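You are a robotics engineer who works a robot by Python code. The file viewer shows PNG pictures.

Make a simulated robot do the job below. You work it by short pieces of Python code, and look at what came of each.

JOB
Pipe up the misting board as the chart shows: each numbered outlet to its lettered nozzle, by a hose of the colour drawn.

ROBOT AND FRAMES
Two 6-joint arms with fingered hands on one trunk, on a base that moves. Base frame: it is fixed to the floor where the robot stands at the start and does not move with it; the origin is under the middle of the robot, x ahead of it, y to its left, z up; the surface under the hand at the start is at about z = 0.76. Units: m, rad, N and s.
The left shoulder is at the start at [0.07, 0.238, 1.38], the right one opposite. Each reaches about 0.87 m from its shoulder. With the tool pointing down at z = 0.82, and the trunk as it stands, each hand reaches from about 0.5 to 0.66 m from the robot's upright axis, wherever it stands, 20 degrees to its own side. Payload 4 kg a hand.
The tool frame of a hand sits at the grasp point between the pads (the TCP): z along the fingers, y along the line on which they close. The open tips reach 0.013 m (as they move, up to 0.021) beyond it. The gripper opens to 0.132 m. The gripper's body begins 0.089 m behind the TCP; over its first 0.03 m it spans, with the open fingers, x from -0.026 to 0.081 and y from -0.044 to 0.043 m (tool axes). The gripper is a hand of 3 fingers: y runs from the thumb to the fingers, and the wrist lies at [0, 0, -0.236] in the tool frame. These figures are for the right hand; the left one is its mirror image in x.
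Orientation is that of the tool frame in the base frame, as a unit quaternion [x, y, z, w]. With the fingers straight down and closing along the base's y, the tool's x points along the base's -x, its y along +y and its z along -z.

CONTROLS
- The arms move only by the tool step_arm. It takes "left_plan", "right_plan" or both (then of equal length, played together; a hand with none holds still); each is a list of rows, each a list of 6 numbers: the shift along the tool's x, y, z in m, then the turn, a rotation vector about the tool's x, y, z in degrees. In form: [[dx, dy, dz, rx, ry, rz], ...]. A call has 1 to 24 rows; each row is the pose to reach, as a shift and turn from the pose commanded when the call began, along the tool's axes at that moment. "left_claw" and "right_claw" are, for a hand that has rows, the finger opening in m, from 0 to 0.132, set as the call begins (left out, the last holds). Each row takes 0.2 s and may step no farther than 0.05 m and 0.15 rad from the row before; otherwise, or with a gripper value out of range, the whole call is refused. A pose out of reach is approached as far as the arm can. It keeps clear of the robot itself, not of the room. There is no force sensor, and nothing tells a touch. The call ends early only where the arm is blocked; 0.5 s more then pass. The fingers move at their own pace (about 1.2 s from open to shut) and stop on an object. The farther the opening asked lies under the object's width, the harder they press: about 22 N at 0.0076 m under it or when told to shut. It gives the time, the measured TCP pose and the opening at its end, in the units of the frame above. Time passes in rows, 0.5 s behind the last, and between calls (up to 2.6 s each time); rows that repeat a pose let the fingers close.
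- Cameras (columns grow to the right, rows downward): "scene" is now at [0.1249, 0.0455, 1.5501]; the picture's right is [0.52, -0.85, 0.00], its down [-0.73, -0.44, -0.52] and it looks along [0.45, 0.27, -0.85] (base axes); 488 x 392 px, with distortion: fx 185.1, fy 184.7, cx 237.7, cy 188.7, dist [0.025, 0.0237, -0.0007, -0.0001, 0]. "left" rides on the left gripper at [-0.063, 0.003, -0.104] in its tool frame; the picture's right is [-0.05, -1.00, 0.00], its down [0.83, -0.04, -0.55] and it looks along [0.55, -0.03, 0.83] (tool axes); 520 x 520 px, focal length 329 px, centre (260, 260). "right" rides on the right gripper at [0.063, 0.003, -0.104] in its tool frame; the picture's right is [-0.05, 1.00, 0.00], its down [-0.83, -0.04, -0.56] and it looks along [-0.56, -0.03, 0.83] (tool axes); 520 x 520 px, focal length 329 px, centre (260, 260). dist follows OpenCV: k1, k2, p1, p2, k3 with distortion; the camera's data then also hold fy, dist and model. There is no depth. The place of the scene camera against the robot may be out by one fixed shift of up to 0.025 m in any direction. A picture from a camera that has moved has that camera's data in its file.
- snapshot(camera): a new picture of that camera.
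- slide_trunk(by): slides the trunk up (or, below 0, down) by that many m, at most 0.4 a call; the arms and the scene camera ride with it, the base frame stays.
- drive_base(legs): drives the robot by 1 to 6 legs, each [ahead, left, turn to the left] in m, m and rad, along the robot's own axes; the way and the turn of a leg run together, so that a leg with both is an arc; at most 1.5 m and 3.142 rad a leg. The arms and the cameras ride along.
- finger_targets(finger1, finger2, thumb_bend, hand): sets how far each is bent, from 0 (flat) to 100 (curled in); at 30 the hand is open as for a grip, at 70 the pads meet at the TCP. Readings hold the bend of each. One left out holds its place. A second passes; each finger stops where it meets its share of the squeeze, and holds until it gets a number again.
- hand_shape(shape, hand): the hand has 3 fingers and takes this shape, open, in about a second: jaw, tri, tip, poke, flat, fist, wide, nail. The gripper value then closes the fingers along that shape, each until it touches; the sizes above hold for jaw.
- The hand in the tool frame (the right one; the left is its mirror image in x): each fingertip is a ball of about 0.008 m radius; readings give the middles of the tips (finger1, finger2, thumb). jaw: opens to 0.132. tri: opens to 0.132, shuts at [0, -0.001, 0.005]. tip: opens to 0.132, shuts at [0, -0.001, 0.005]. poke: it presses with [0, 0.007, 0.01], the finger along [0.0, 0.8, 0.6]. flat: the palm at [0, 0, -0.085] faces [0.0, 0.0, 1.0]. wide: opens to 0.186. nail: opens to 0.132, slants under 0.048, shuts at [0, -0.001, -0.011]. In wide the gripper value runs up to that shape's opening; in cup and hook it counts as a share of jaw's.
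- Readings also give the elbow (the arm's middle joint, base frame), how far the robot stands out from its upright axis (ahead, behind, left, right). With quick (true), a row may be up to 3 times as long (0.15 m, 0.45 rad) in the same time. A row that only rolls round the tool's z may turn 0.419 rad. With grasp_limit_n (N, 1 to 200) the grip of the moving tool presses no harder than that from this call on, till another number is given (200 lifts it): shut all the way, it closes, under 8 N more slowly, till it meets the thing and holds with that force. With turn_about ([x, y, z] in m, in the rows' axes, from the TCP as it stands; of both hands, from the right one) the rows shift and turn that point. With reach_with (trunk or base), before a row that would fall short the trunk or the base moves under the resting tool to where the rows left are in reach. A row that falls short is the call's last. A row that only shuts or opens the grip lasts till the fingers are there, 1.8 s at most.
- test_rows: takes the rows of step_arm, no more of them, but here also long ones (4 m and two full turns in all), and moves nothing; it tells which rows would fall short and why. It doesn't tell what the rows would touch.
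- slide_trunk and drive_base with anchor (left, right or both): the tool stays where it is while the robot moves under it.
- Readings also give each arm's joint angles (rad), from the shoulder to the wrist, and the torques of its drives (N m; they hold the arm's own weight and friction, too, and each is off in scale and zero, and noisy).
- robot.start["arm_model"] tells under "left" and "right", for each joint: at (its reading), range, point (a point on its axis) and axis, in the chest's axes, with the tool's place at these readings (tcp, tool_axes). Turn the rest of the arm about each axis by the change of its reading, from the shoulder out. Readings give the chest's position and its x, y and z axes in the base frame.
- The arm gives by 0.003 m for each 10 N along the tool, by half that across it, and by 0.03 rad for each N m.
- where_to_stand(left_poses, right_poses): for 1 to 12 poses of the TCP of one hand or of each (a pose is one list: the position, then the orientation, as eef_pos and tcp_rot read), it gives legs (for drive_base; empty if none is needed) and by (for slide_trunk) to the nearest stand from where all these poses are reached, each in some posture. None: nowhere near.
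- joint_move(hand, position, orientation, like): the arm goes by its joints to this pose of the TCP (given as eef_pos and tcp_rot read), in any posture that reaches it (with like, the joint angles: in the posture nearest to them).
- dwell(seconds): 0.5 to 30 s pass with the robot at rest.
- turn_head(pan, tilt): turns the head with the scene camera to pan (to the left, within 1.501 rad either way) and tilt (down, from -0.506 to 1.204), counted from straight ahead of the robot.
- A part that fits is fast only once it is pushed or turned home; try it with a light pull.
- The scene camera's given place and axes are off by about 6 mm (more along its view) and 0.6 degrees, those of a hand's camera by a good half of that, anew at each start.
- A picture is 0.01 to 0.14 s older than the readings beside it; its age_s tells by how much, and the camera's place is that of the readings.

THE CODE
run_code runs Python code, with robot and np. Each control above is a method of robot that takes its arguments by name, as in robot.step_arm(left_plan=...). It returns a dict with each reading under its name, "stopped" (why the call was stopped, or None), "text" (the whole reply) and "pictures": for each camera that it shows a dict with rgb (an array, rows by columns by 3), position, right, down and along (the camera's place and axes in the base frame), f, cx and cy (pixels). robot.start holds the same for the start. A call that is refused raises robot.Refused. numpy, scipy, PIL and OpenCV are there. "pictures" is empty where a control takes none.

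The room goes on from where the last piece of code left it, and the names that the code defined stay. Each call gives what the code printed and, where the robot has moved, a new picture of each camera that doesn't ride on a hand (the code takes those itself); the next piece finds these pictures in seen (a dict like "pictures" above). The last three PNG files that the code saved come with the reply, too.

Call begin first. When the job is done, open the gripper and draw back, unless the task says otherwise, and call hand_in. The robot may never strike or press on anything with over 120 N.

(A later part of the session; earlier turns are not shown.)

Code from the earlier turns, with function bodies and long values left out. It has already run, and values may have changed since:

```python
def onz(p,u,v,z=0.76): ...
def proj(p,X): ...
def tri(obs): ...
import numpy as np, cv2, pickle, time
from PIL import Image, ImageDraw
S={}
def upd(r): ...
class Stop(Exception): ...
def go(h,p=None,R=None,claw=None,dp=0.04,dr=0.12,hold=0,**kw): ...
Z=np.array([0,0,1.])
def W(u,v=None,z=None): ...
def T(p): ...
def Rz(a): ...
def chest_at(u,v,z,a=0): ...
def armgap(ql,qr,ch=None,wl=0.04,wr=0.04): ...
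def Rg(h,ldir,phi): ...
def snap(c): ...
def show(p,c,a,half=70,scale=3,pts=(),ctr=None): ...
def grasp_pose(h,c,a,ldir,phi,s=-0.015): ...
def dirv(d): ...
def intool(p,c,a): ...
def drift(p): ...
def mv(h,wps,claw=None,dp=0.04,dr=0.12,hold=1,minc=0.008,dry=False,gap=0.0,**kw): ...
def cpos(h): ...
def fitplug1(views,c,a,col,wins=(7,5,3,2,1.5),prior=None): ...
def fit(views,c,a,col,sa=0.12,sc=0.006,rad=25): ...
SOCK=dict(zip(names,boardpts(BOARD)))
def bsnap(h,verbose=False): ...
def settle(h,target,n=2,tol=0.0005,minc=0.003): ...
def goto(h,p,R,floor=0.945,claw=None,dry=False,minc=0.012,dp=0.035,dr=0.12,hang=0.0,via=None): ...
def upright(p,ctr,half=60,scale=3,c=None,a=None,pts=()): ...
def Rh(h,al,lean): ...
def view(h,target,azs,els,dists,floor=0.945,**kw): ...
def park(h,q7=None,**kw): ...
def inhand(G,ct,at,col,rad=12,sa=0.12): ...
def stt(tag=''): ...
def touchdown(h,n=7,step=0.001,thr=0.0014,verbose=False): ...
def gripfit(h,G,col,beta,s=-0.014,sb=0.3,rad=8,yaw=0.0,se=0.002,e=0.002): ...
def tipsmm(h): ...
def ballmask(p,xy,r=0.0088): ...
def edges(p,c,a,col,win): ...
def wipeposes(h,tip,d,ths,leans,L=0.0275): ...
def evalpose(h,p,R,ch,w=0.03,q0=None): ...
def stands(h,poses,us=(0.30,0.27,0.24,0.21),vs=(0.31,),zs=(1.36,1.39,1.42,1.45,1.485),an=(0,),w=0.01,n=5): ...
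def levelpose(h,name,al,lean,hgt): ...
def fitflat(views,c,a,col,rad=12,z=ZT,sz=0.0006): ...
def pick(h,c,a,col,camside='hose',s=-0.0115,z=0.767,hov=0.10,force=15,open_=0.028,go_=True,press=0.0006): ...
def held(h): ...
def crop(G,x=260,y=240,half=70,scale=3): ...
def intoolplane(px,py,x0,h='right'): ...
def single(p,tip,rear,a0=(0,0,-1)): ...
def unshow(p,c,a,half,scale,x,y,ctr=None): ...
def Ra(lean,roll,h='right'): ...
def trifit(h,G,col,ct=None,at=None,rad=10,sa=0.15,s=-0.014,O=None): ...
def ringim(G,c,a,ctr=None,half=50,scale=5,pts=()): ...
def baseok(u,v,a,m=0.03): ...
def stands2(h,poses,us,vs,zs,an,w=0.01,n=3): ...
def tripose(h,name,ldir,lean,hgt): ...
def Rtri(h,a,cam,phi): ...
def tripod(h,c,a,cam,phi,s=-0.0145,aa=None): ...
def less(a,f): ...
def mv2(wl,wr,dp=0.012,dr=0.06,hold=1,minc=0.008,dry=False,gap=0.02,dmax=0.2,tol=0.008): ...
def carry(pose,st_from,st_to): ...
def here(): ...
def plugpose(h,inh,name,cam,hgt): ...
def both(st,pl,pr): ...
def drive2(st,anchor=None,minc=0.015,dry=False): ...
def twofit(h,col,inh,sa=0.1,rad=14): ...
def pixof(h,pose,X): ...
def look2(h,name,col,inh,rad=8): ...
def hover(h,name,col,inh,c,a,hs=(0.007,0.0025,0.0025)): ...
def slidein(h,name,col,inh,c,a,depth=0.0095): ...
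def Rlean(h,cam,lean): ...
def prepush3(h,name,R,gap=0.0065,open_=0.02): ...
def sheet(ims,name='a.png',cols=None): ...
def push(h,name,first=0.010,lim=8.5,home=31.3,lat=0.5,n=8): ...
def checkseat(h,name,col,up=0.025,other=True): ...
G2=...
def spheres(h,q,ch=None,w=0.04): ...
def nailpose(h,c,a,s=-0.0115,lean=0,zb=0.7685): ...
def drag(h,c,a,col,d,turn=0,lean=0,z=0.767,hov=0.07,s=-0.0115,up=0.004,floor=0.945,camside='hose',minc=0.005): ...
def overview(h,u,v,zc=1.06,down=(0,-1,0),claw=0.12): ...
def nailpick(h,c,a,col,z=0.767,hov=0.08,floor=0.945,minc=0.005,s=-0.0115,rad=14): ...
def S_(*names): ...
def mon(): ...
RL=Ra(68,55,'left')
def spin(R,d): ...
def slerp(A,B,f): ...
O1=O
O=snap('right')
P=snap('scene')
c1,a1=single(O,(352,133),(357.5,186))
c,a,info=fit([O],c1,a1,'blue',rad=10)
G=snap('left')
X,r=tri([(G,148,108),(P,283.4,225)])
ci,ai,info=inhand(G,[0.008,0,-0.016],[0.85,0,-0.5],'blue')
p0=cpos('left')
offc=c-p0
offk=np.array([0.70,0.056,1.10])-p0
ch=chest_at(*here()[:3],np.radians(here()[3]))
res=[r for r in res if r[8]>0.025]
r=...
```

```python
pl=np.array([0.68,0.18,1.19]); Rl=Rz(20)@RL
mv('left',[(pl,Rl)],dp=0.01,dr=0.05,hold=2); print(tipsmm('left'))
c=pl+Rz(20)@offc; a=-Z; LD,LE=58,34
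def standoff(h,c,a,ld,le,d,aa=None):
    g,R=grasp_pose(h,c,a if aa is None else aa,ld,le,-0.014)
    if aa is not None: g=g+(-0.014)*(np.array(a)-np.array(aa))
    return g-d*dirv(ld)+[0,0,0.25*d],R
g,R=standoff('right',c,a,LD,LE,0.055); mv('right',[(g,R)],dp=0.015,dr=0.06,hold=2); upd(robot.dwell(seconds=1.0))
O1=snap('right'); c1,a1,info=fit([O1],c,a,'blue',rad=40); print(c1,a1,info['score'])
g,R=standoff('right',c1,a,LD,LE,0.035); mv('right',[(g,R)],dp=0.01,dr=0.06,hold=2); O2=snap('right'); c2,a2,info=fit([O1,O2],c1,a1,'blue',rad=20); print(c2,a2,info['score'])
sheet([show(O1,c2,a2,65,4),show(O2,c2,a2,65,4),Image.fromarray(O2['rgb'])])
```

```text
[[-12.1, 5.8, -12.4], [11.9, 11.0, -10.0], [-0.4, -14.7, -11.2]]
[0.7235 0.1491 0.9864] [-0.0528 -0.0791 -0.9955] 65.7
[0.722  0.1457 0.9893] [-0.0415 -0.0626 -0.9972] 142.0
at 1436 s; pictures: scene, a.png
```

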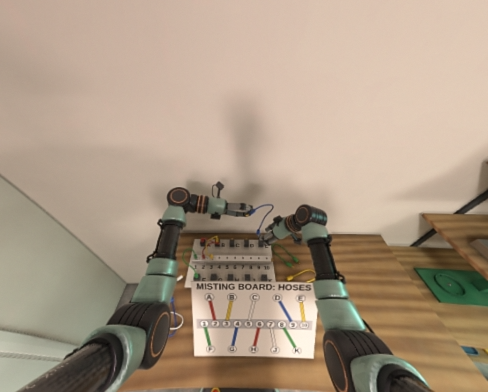

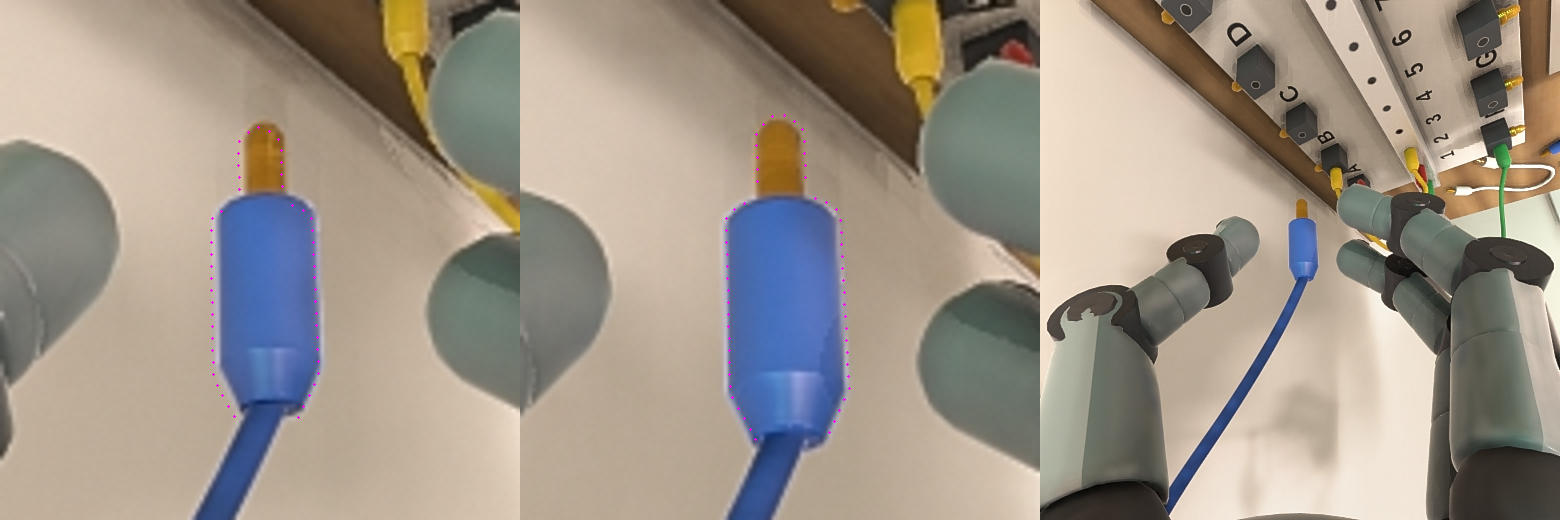

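```python
def refit(h,views,c,a,col,rad=12,sd=0.002):
    """newest view, with the depth along its ray drawn from all views"""
    c,a,info=fit(views,c,a,col,rad=rad); p=views[-1]; d=c-T(p['position']); d/=np.linalg.norm(d); c0=c.copy(); a0=a.copy()
    c,a,info=fitplug1([p],c,a,col,(4,3,2,2),lambda cc,aa:np.r_[(aa-a0)/0.08*0.7,[(cc-c0)@d/sd]*4]); return c,a,info
g,R=standoff('right',c2,a,LD,LE,0.014); mv('right',[(g,R)],dp=0.007,dr=0.06,hold=3); upd(robot.dwell(seconds=0.8)); O3=snap('right')
c3,a3,info=refit('right',[O1,O2,O3],c2,a2,'blue'); print(c3,a3,info['score'],[x.round(4) for x in intool(O3,c3-0.014*a3,a3)],drift(O3))
c4,a4,info=fit([O3],c3,a3,'blue',rad=5,sc=0.02); print('alone',c4,a4)
sheet([show(O3,c3,a3,65,4),Image.fromarray(O3['rgb']),Image.fromarray(snap('left')['rgb'])])
```

```text
[0.7253 0.1487 0.9973] [-0.0484 -0.0571 -0.9972] 3.2 [array([-0.0175,  0.0031,  0.0128]), array([0.6148, 0.0069, 0.7887])] [ 0.0023 -0.0011  0.0014]
alone [0.7194 0.1441 0.9958] [-0.1093 -0.0166 -0.9939]
at 1442 s; pictures: scene, a.png
```

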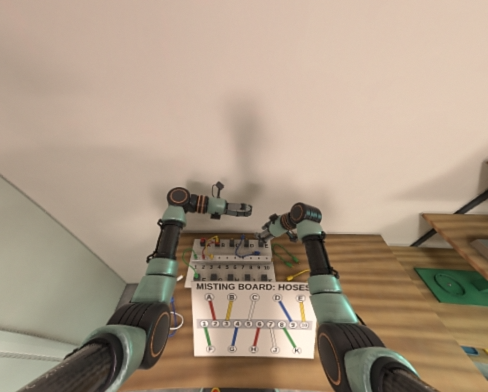

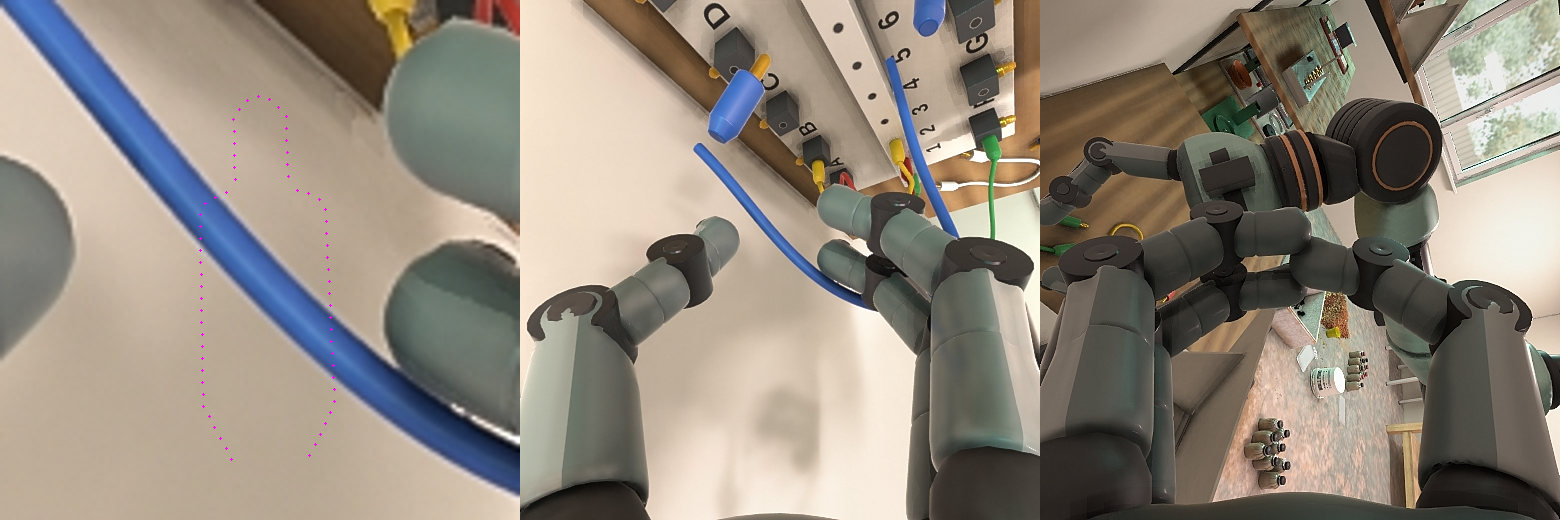

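```python
upd(robot.dwell(seconds=1.0)); print(tipsmm('left'))
O=snap('right'); P=snap('scene'); m=proj(P,W(0.70,0.18,0.8))[0].astype(int)
sheet([Image.fromarray(O['rgb']),crop(P,m[0],m[1],52,5)])
```

```text
[[-12.0, 3.4, -12.1], [12.1, 3.3, -12.4], [-0.1, -5.6, -12.7]]
at 1443 s; pictures: scene, a.png
```

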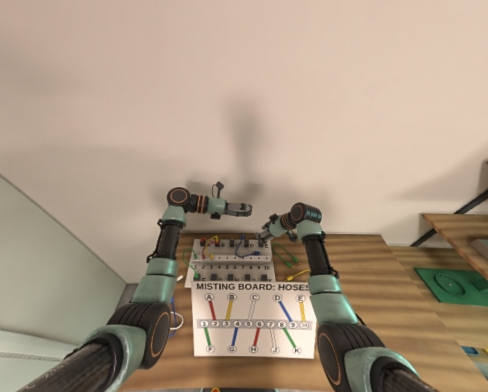

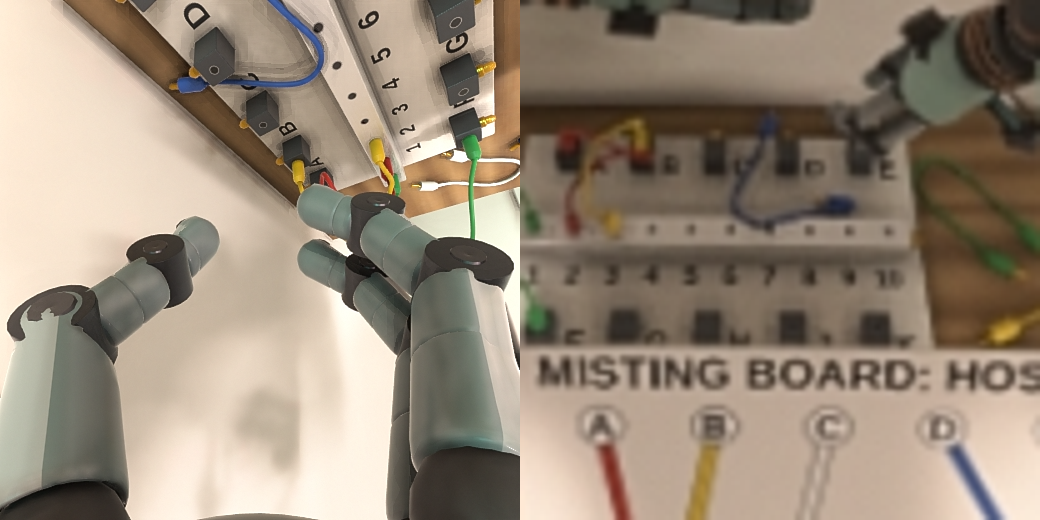

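```python
go('left',claw=0.03,hold=0,grasp_limit_n=20)
goto('left',np.array([0.60,0.42,1.12]),Rh('left',-60,40))
G=overview('right',0.73,0.15,1.02,down=(0,-1,0),claw=0.12)
sheet([Image.fromarray(G['rgb']).resize((1040,1040),Image.BICUBIC)]); print({k:v.round(3).tolist() for k,v in SOCK.items()})
```

```text
no IK for goal []
Traceback (most recent call last):
  File "code286", line 3, in <module>
    G=overview('right',0.73,0.15,1.02,down=(0,-1,0),claw=0.12)
Stop: no ik
at 1450 s; pictures: scene
```

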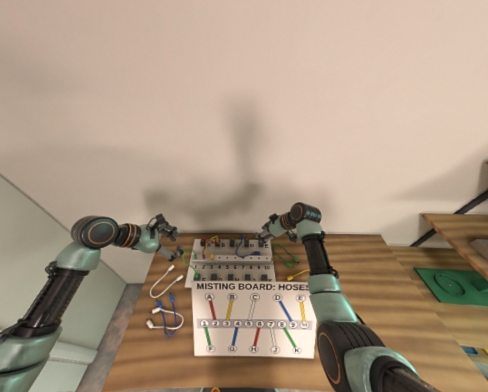

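```python
go('right',claw=0.12,hold=0)
G=view('right',np.array([0.76,0.16,0.79]),(-110,-130,-90,-150),(70,62,55),(0.19,0.22))
sheet([Image.fromarray(G['rgb']).resize((1040,1040),Image.BICUBIC)]); print({k:v.round(3).tolist() for k,v in SOCK.items()})
```

```text
view right {'az': -110.0, 'el': 70.0, 'd': 0.22, 'roll': 20.0, 'clear': 0.035, 'gap': 0.339}
{'1': [0.706, 0.433, 0.805], '2': [0.706, 0.395, 0.805], '3': [0.706, 0.356, 0.805], '4': [0.705, 0.318, 0.805], '5': [0.705, 0.28, 0.805], '6': [0.705, 0.242, 0.805], '7': [0.705, 0.204, 0.805], '8': [0.704, 0.166, 0.805], '9': [0.704, 0.128, 0.805], '10': [0.704, 0.089, 0.805], 'A': [0.794, 0.413, 0.805], 'B': [0.794, 0.337, 0.805], 'C': [0.793, 0.261, 0.805], 'D': [0.793, 0.184, 0.805], 'E': [0.792, 0.108, 0.805], 'F': [0.618, 0.414, 0.805], 'G': [0.617, 0.338, 0.805], 'H': [0.617, 0.262, 0.805], 'J': [0.616, 0.185, 0.805], 'K': [0.616, 0.109, 0.805]}
at 1459 s; pictures: scene, a.png
```

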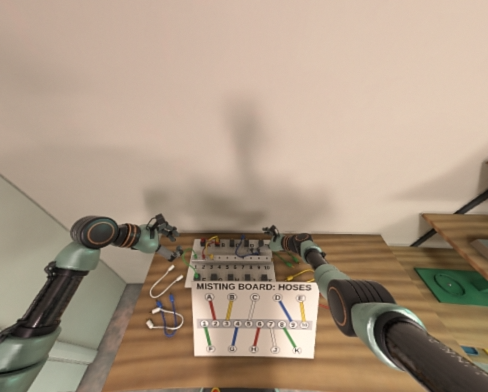

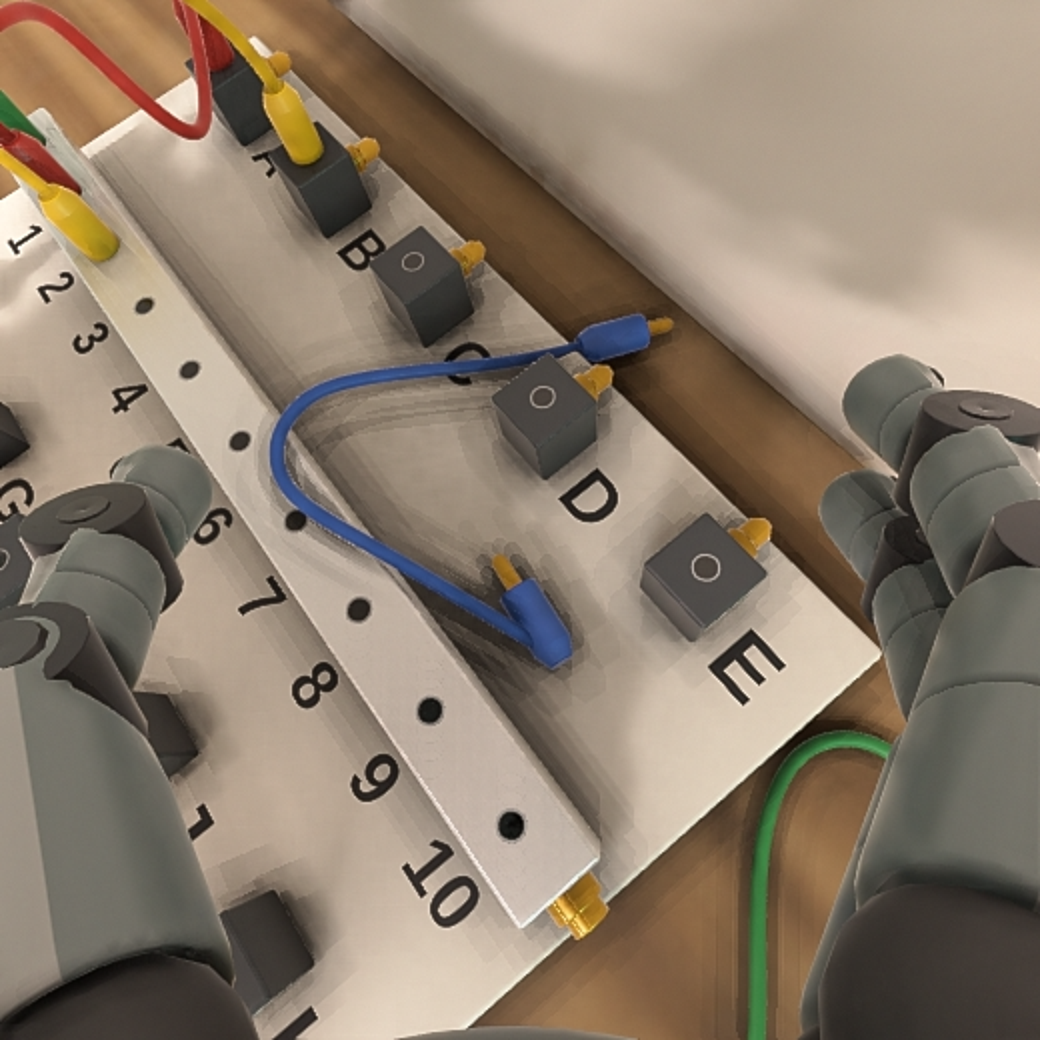

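```python
G1=G
G2=view('right',np.array([0.755,0.21,0.79]),(-100,-90,-120),(42,48),(0.19,0.22))
S_('hosepts','colprob','spheres','clear')
sheet([Image.fromarray(G2['rgb']).resize((1040,1040),Image.BICUBIC)])
```

```text
Traceback (most recent call last):
  File "code288", line 2, in <module>
    G2=view('right',np.array([0.755,0.21,0.79]),(-100,-90,-120),(42,48),(0.19,0.22))
Stop: no view
at 1459 s; pictures: none, as the robot has not moved
```

```python
S_('hosepts','colprob','spheres','clear')
G2=view('right',np.array([0.755,0.21,0.79]),(-75,-60,-90,-150,-170),(50,56),(0.24,0.28))
sheet([Image.fromarray(G2['rgb']).resize((1040,1040),Image.BICUBIC)])
```

```text
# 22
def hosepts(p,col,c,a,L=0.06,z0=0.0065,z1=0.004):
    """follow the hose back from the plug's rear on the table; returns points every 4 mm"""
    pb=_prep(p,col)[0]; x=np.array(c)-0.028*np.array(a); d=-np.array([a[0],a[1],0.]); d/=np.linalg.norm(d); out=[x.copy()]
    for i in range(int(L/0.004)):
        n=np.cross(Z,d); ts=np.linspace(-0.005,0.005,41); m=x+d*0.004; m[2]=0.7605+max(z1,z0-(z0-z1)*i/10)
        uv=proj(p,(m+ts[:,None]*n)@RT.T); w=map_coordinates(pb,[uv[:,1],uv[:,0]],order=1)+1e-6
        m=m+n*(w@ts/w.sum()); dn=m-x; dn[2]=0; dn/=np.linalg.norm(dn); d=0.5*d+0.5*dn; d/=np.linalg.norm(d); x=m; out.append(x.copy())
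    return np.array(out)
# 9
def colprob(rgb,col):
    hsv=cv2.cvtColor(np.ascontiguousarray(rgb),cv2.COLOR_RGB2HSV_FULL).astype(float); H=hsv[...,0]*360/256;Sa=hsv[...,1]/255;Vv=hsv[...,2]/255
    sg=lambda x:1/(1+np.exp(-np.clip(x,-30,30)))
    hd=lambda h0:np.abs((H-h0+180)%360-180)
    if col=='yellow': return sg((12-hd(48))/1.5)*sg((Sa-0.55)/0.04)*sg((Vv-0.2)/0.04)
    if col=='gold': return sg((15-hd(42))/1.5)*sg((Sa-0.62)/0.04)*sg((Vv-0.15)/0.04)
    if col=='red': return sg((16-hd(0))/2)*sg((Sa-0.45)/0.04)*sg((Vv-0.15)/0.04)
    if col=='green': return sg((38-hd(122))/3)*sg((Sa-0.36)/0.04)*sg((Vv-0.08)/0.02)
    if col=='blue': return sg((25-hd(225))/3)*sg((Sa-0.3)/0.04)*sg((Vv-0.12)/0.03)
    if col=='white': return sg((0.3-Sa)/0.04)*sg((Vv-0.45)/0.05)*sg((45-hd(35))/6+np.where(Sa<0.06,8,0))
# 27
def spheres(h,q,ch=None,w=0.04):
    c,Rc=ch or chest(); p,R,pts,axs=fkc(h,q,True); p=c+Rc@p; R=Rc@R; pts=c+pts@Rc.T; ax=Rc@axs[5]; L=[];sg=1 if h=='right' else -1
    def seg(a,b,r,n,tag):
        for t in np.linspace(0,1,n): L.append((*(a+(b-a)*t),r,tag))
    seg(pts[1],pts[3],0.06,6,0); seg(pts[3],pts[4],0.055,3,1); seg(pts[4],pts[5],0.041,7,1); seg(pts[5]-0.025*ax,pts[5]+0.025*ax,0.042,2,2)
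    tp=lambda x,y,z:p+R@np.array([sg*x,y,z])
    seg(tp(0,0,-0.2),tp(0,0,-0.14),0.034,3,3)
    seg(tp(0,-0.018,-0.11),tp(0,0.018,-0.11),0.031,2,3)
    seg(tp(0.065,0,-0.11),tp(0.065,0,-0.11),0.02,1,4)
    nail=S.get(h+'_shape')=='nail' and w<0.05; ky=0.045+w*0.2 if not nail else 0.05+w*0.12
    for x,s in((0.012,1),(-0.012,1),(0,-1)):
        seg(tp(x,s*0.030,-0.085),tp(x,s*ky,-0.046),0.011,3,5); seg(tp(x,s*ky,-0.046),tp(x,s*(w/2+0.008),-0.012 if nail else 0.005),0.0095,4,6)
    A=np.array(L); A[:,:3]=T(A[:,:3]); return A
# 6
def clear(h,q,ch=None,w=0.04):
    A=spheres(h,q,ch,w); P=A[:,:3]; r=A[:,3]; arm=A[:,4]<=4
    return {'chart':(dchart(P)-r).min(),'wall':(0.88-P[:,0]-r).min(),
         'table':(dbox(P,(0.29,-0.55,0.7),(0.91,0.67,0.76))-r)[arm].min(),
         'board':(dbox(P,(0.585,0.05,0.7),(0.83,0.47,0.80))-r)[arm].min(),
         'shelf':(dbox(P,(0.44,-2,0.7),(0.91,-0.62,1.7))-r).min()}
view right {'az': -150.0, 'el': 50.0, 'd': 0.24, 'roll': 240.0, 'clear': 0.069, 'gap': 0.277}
at 1464 s; pictures: scene, a.png
```

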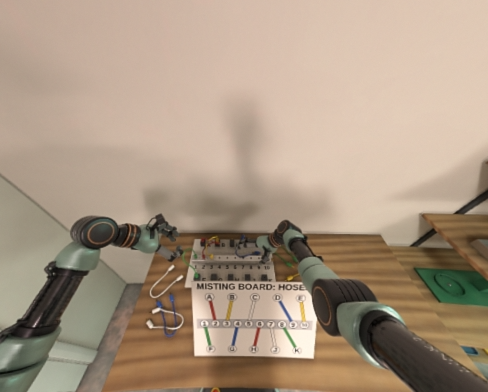

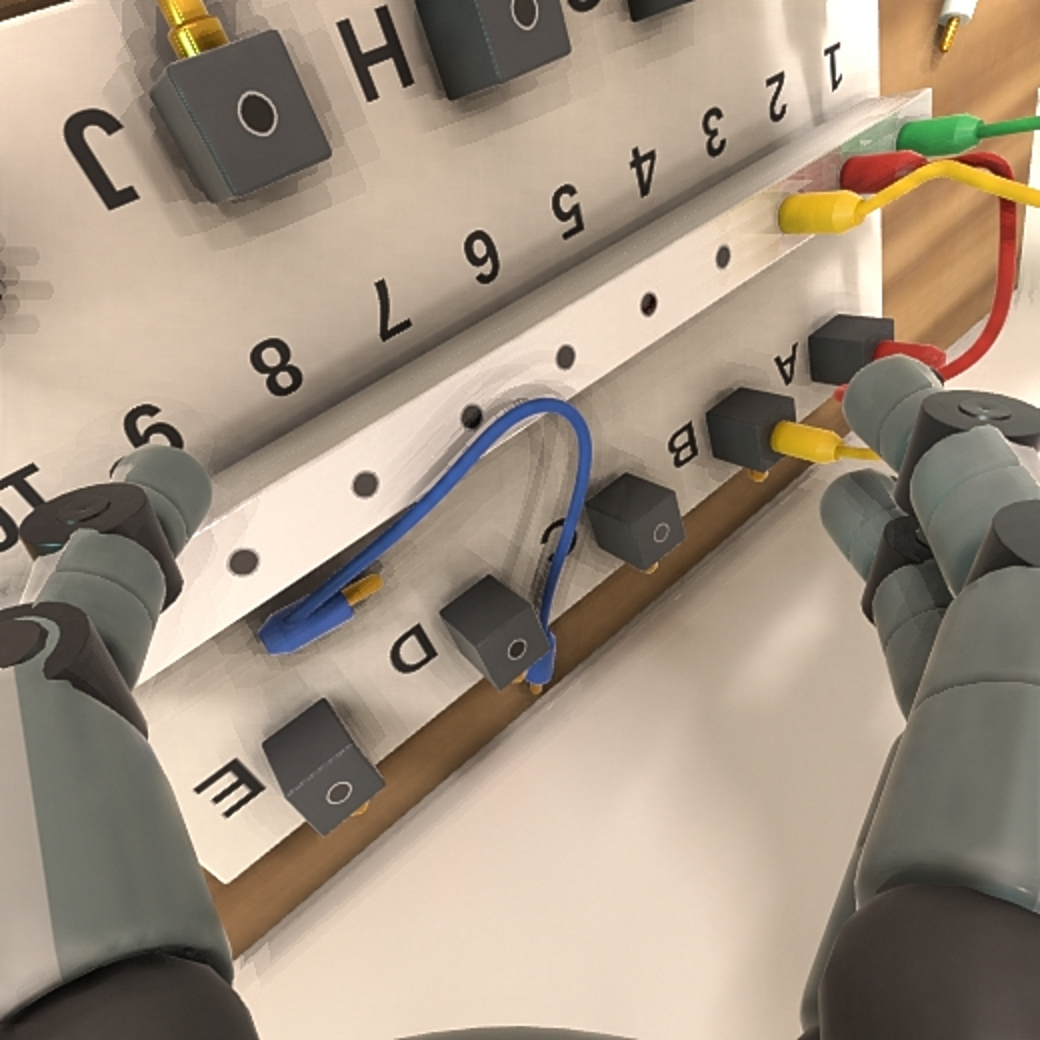

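```python
from scipy.interpolate import splprep,splev
from scipy.optimize import least_squares
def curve3(p1,pts1,p2,pts2,z0=0.795):
    P2=np.array(pts2,float); tck,_=splprep(P2.T,s=0,k=2); D=np.array(splev(np.linspace(0,1,600),tck)).T; out=[]
    for (u,v) in pts1:
        zs=np.linspace(0.76,0.83,141); X=np.array([onz(p1,u,v,z) for z in zs]); q=proj(p2,X); d=np.linalg.norm(q[:,None]-D[None],axis=2).min(1)
        i=d.argmin(); out.append((*T(X[i]),d[i],np.ptp(zs[d<1.2]) if (d<1.2).any() else -1))
    return np.array(out)
pts1=np.array([(575,348),(520,360),(460,369),(400,375),(350,383),(310,398),(283,428),(278,465),(298,503),(350,537),(410,570),(470,605),(520,637)])/2
pts2=np.array([(547,625),(560,570),(574,515),(583,470),(580,428),(560,407),(535,406),(505,424),(470,460),(420,508),(360,562),(300,618)])/2
print(curve3(G1,pts1,G2,pts2).round(4))
for nm,o in (('back tip',[(G1,673/2,324/2),(G2,535/2,692/2)]),('fold tip',[(G1,498/2,556/2),(G2,381/2,581/2)]),('fold rear',[(G1,555/2,660/2),(G2,268/2,640/2)])):
    X,r=tri(o); print(nm,T(X),r)
```

```text
[[ 0.827   0.2094  0.77    3.5928 -1.    ]
 [ 0.799   0.205   0.7965  0.1313  0.009 ]
 [ 0.7796  0.2135  0.802   0.1407  0.008 ]
 [ 0.7621  0.2249  0.804   0.0847  0.0075]
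 [ 0.7489  0.2612  0.7685  0.0741  0.0465]
 [ 0.7332  0.2271  0.82    0.1855  0.0265]
 [ 0.7195  0.2343  0.8065  0.0576  0.002 ]
 [ 0.7112  0.2215  0.8095  0.3165  0.0015]
 [ 0.7098  0.2027  0.814   0.0901  0.002 ]
 [ 0.7161  0.1838  0.811   0.2475  0.0025]
 [ 0.724   0.1657  0.8035  0.2375  0.0025]
 [ 0.7316  0.1467  0.796   0.1942  0.0025]
 [ 0.7376  0.1298  0.7905  1.1333  0.0005]]
back tip [0.8673 0.1955 0.7618] [array([-0.3, -0.7]), array([-0.6,  0.1])]
fold tip [0.7492 0.1581 0.7826] [array([-0.2, -0.4]), array([-0.5,  0.1])]
fold rear [0.7418 0.1184 0.7841] [array([-0.2, -0.5]), array([-0.5,  0.2])]
at 1464 s; pictures: none, as the robot has not moved
```

```python
Rc_=Rg('left',172,0); pc_=np.array([0.749,0.232,0.795])
print(T(Rc_[:,1]),T(Rc_[:,0]))
for x in stands2('left',[(pc_,Rc_),(pc_+[0,0,0.2],Rc_)],(0.19,0.22,0.25),(0.0,0.04,0.08),(1.44,1.46,1.48),(0,-10),0.035,n=6): print(x)
S_('stands','park','archclear','goalq'); print(S['left_shape'],S['right_shape'],cpos('left'),cpos('right'))
```

```text
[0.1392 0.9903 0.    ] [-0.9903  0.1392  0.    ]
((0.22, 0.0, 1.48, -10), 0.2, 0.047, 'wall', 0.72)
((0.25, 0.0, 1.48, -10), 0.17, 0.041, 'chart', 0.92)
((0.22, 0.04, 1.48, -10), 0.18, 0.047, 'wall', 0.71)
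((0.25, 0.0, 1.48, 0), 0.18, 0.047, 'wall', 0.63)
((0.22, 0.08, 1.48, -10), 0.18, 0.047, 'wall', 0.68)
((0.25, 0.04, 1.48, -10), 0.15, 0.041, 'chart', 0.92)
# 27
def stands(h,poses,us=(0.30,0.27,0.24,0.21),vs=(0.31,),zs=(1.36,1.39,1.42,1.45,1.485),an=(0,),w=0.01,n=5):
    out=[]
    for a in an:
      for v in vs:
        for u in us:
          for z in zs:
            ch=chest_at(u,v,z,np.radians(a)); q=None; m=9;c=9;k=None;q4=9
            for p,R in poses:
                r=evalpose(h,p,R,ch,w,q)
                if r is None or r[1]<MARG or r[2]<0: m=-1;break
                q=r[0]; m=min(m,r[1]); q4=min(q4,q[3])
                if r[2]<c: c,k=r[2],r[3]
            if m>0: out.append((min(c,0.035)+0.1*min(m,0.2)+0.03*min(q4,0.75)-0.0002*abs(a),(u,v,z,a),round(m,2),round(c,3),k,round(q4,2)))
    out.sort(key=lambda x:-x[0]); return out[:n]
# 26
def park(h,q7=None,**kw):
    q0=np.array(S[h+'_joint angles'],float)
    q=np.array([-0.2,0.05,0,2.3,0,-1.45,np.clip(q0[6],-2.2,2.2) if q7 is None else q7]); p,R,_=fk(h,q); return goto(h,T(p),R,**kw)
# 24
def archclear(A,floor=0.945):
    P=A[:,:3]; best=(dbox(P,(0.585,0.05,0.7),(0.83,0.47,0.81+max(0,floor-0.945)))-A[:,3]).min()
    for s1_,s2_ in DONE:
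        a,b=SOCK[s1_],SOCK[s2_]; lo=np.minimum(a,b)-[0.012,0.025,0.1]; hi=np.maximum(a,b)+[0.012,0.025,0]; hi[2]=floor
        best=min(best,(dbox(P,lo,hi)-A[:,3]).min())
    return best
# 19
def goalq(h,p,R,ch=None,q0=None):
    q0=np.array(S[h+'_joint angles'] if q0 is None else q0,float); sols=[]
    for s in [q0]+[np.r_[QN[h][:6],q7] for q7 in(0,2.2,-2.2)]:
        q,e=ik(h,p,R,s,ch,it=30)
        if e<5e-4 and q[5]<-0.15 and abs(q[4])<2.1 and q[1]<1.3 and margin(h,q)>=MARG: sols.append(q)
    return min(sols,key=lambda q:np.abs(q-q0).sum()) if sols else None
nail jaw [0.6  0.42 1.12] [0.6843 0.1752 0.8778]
at 1464 s; pictures: none, as the robot has not moved
```

```python
mv('right',[(cpos('right')+[0,0,0.08],None)],dp=0.02,hold=0)
park('right',q7=-1.5); upd(robot.hand_shape(shape='jaw',hand='left')); go('left',claw=0.035,hold=0); park('left',q7=1.5)
drive2((0.22,0.02,1.48,-10))
goto('left',pc_+[0,0,0.16],Rc_)
ims=[]
for b in (70,73,76):
    upd(robot.finger_targets(finger1=b,finger2=b,thumb_bend=b,hand='left')); print(b,tipsmm('left')); ims.append(crop(snap('left'),260,240,130,2))
go('left',claw=0.035,hold=1); sheet(ims)
```

```text
at [ 0.22   0.02   1.483 -9.74 ]
70 [[-12.4, 9.8, 4.5], [12.1, 9.1, 6.0], [0.3, -9.3, 4.9]]
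73 [[-11.6, 3.9, 2.3], [12.0, 4.1, 2.0], [0.1, -5.7, 1.9]]
76 [[-12.5, 1.6, 0.2], [12.2, 2.0, 0.0], [0.2, -5.1, 0.4]]
at 1484 s; pictures: scene, a.png
```

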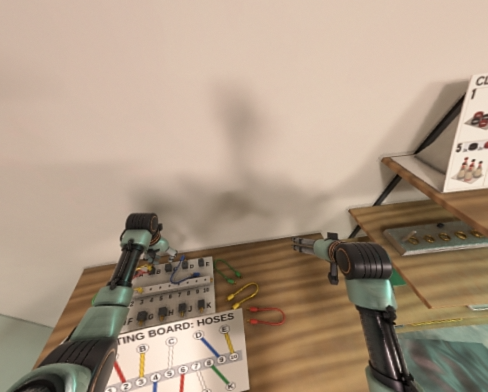

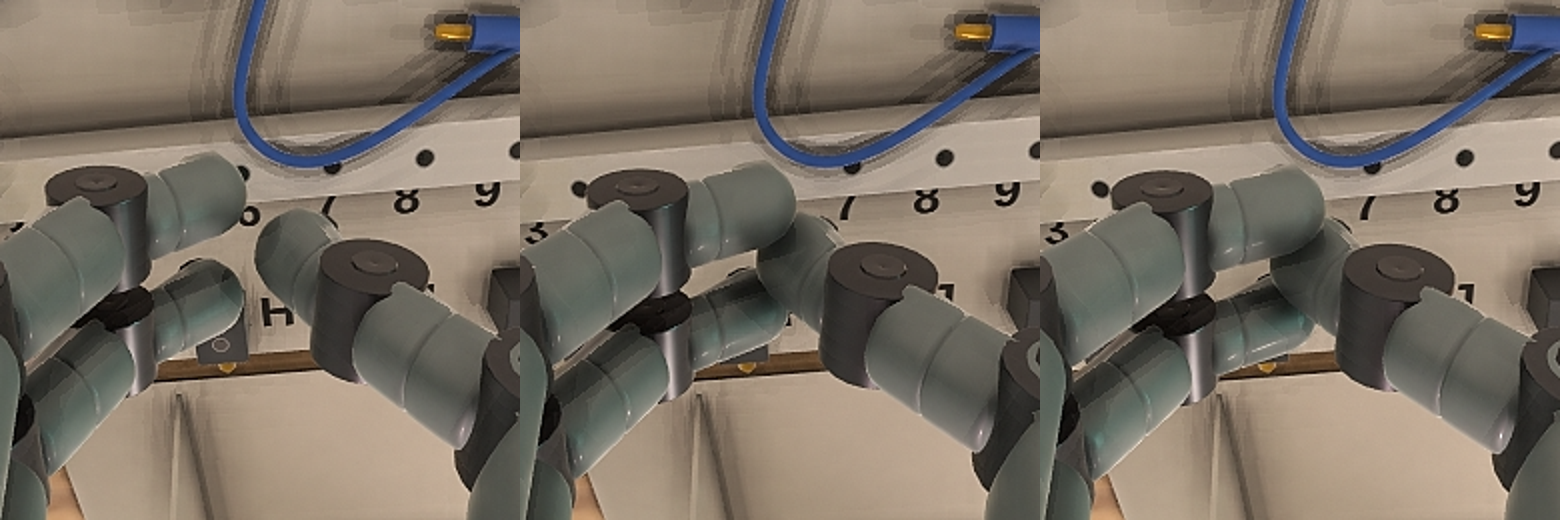

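```python
go('left',claw=0.03,hold=1); print(tipsmm('left'))
mv('left',[(pc_+[0,0,0.04],Rc_)],dp=0.02,hold=2,minc=0.003); settle('left',pc_+[0,0,0.04],n=1); G=bsnap('left')
tp=[T(G['tool'][0]+G['tool'][1]@t)-[0,0,0.025] for t in G['tips']]; print(np.round(tp,4))
O=view('right',np.array([0.75,0.22,0.80]),(-90,-80,-100,-70),(25,32,40),(0.2,0.24),gapmin=0.03)
sheet([show(G,None,None,130,3,pts=tp+[pc_+[0,0,0.01]],ctr=pc_),show(O,None,None,130,3,pts=tp,ctr=pc_+[0,0,0.02])])
```

```text
[[-11.8, 22.1, 4.9], [11.7, 22.6, 4.9], [0.3, -24.0, 4.8]]
[[0.7648 0.2524 0.8055]
 [0.7408 0.2553 0.8049]
 [0.7455 0.2076 0.8051]]
Traceback (most recent call last):
  File "code293", line 4, in <module>
    O=view('right',np.array([0.75,0.22,0.80]),(-90,-80,-100,-70),(25,32,40),(0.2,0.24),gapmin=0.03)
Stop: no view
at 1488 s; pictures: scene
```

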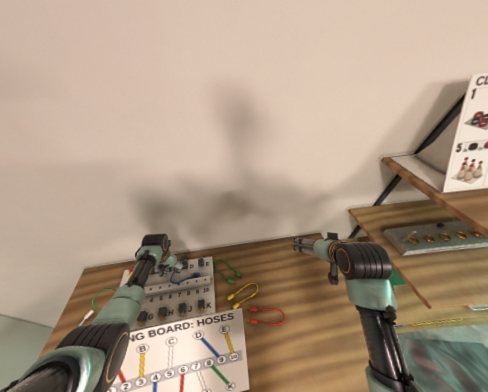

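```python
ims=[show(G,None,None,130,3,pts=tp+[pc_+[0,0,0.01]],ctr=pc_)]
try:
    O=view('right',np.array([0.75,0.22,0.80]),(-90,-100,-80,-110),(25,32),(0.3,0.36),gapmin=0.03)
    ims.append(show(O,None,None,65,6,pts=tp,ctr=pc_+[0,0,0.02]))
except Stop as e: print(e)
sheet(ims)
```

```text
no view
at 1488 s; pictures: a.png
```

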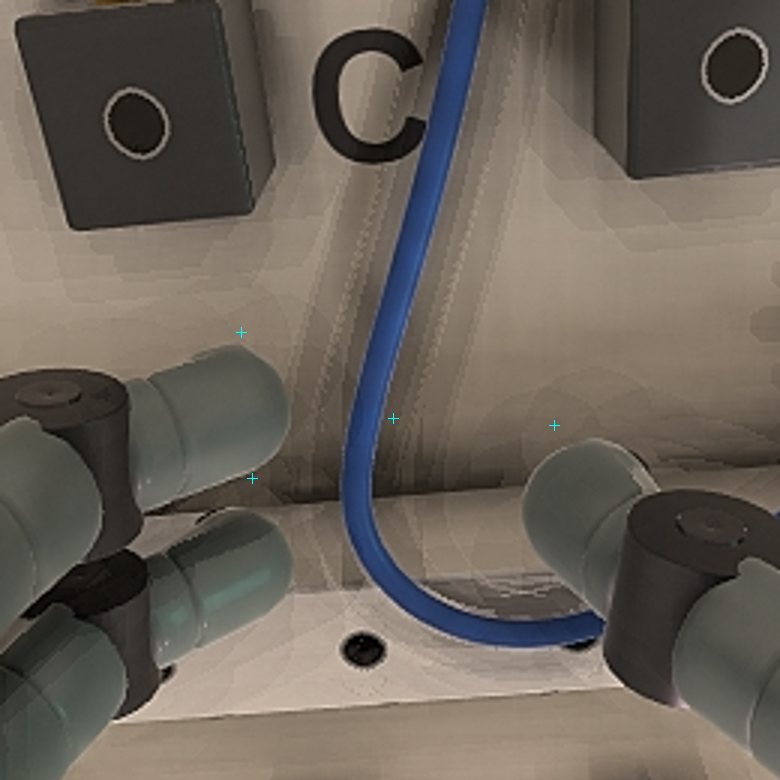

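```python
Rc_=Rg('left',176,0); pc_=np.array([0.7465,0.2345,0.7915])
mv('left',[(cpos('left')+[-0.0025,0.0025,-0.012],Rc_)],dp=0.008,hold=2,minc=0.003); settle('left',pc_+[0,0,0.03],n=1)
mv('left',[(cpos('left')+[0,0,-0.03],None)],dp=0.006,hold=2,minc=-0.02); G=bsnap('left'); print(T(G['tool'][0]),drift(G)); ims=[crop(G,260,230,130,2.2)]
upd(robot.finger_targets(finger1=73.5,finger2=73.5,thumb_bend=73.5,hand='left')); print(tipsmm('left')); ims.append(crop(snap('left'),260,230,130,2.2))
mv('left',[(cpos('left')+[0,0,0.02],None)],dp=0.006,hold=2,minc=-0.02); print(tipsmm('left')); ims.append(crop(snap('left'),260,230,130,2.2))
sheet(ims)
```

```text
[0.7466 0.2335 0.7912] [ 0.0004  0.0019 -0.002 ]
[[-11.8, 5.1, 3.0], [12.3, 4.8, 2.5], [0.0, -5.3, 1.4]]
[[-12.2, 4.3, 2.4], [12.1, 4.1, 2.0], [0.9, -5.4, 1.6]]
at 1494 s; pictures: scene, a.png
```

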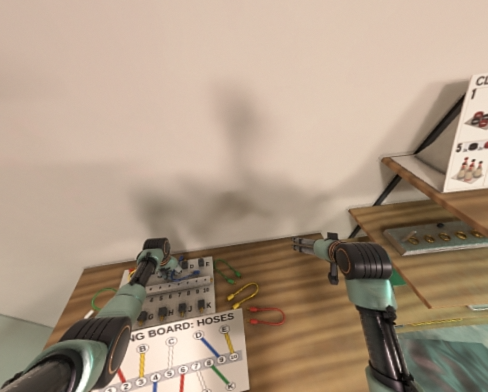

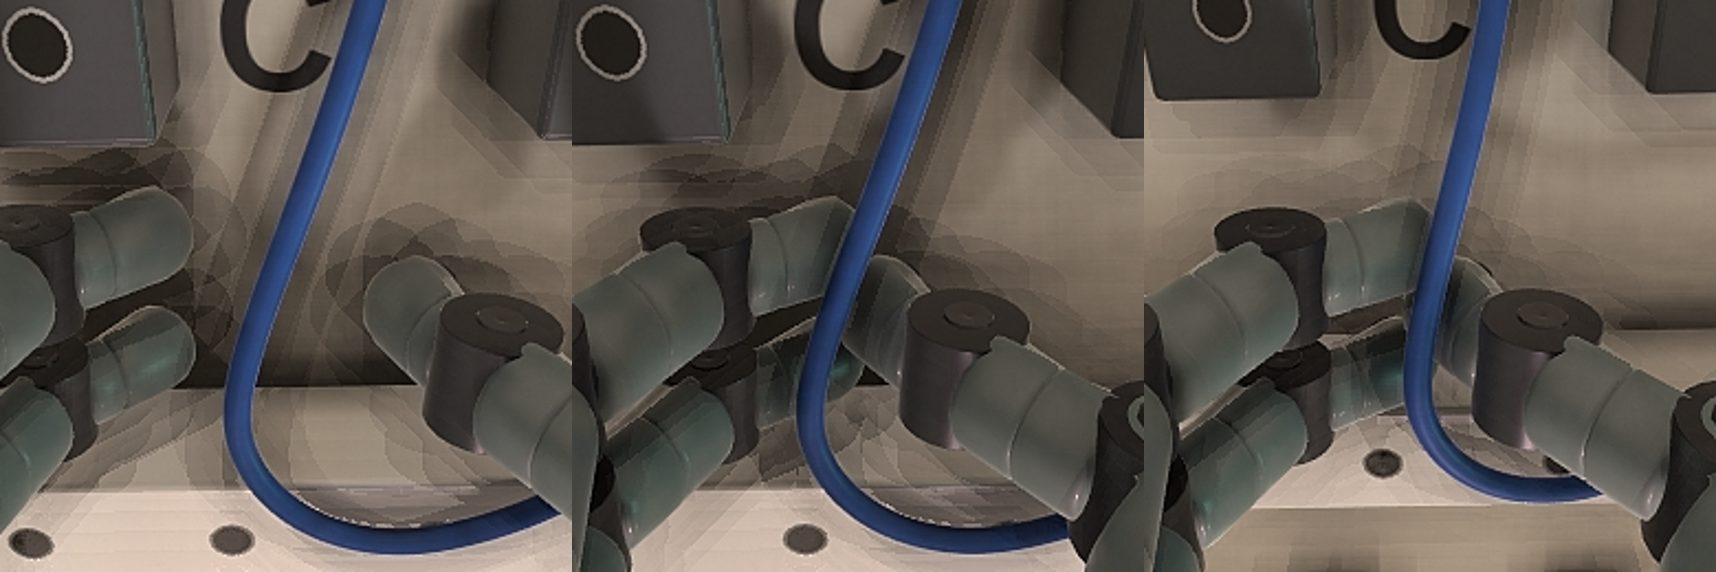

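```python
try: O=view('right',np.array([0.76,0.2,0.88]),(-100,-110,-90,-120),(10,20,30),(0.36,0.42),gapmin=0.03)
except Stop as e: print(e)
ims=[];ims2=[]
def mon(ctr=(0.77,0.2,0.86),half=100):
    O=snap('right'); m=proj(O,W(np.array(ctr)))[0].astype(int); ims.append(upright(O,np.array(ctr),half,280/half)); ims2.append(Image.fromarray(snap('left')['rgb']).resize((560,560))); print(cpos('left'),tipsmm('left'))
for p in ((0.752,0.222,0.84),(0.76,0.205,0.87),(0.762,0.195,0.90)):
    mv('left',[(np.array(p),None)],dp=0.006,hold=2,minc=0.003); mon()
sheet(ims+ims2,cols=3)
```

```text
view right {'az': -100.0, 'el': 10.0, 'd': 0.36, 'roll': 80.0, 'clear': 0.119, 'gap': 0.18}
[0.752 0.222 0.84 ] [[-12.1, 3.3, 1.6], [12.1, 4.1, 2.0], [-0.2, -5.3, 1.6]]
[0.76  0.205 0.87 ] [[-12.1, 3.3, 1.6], [12.1, 4.1, 2.0], [-0.2, -5.3, 1.6]]
[0.762 0.195 0.9  ] [[-12.1, 3.3, 1.6], [12.1, 4.1, 2.0], [-0.2, -5.3, 1.6]]
at 1514 s; pictures: scene, a.png
```

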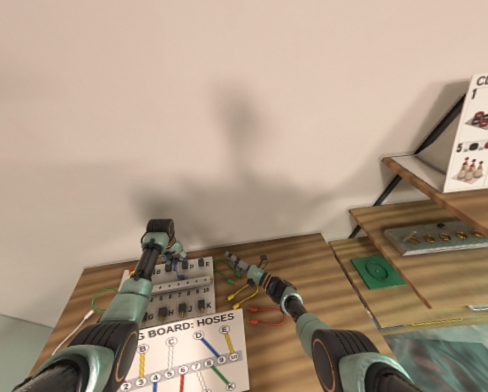

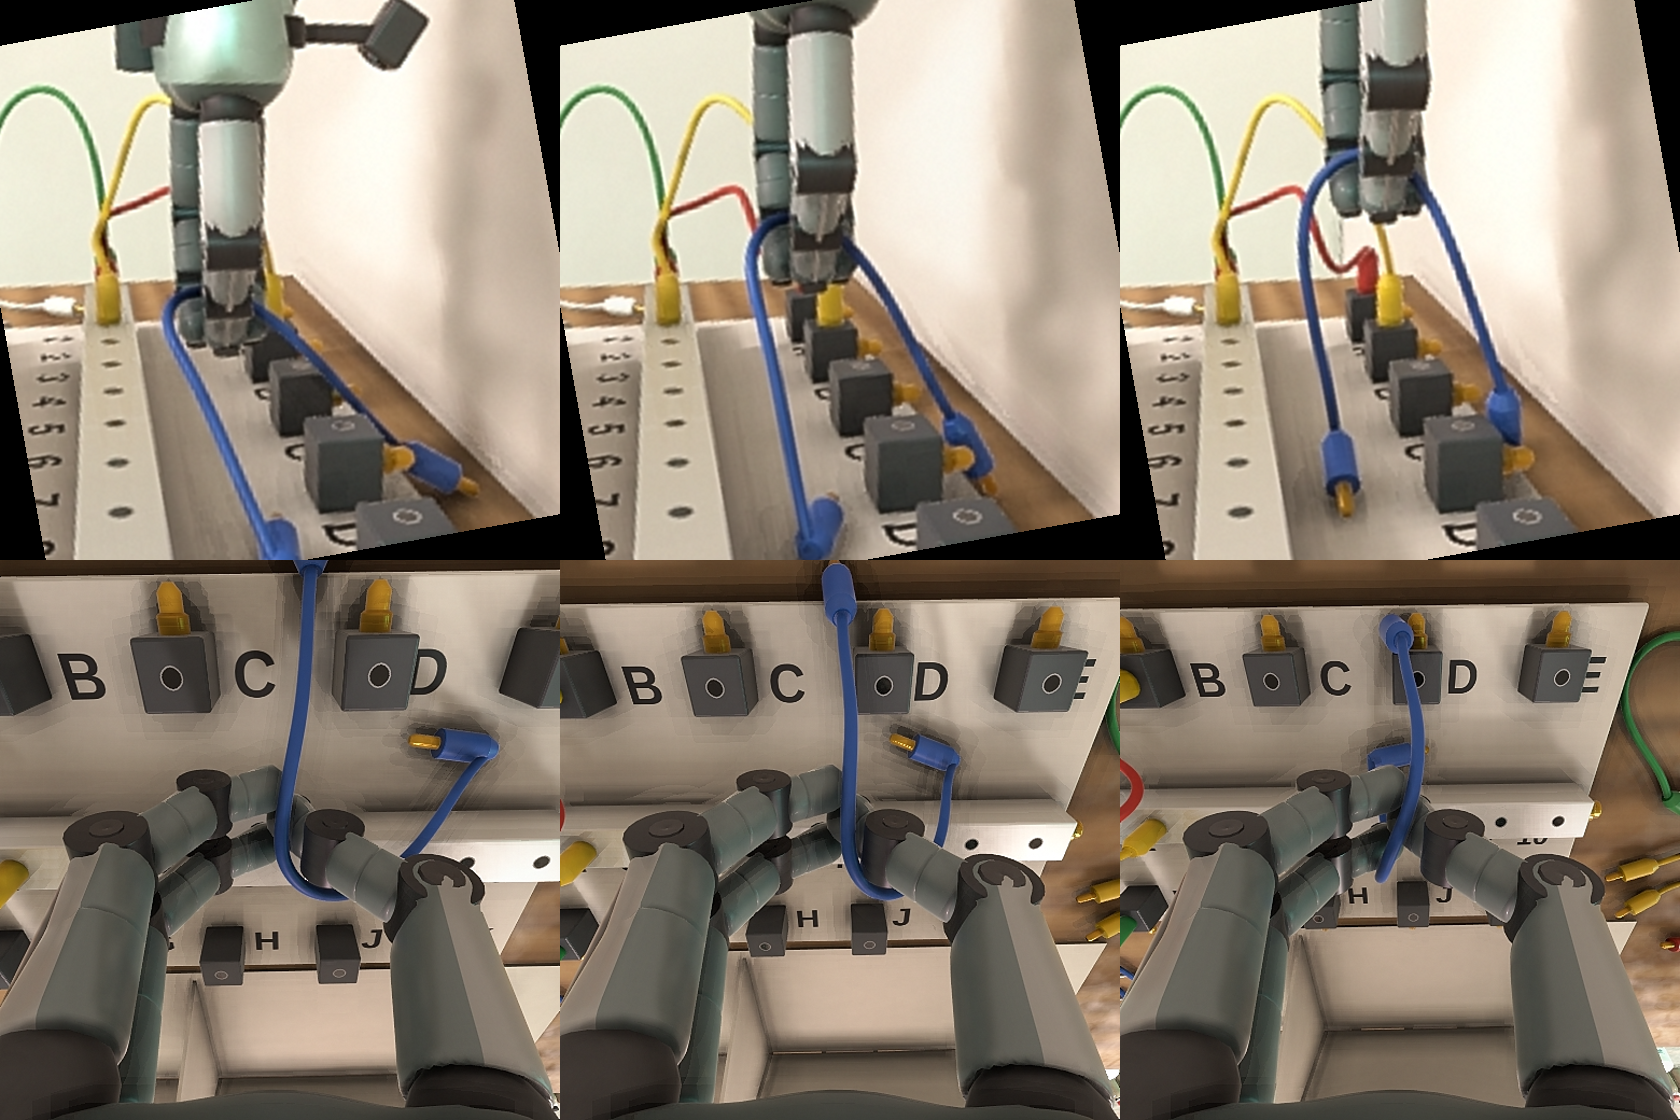

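```python
ims=[];ims2=[]
for p in ((0.755,0.19,0.93),(0.74,0.18,0.97)):
    mv('left',[(np.array(p),None)],dp=0.008,hold=3,minc=0.003); mon((0.76,0.19,0.90),110)
sheet(ims+ims2,cols=2); print(S['left_joint angles'])
```

```text
[0.755 0.19  0.93 ] [[-12.1, 3.3, 1.6], [12.1, 4.1, 2.0], [-0.2, -5.3, 1.6]]
[0.74 0.18 0.97] [[-12.1, 3.3, 1.6], [12.1, 4.1, 2.0], [-0.2, -5.3, 1.6]]
[0.223, 0.026, 0.0, 1.536, 0.028, -1.761, 1.677]
at 1519 s; pictures: scene, a.png
```

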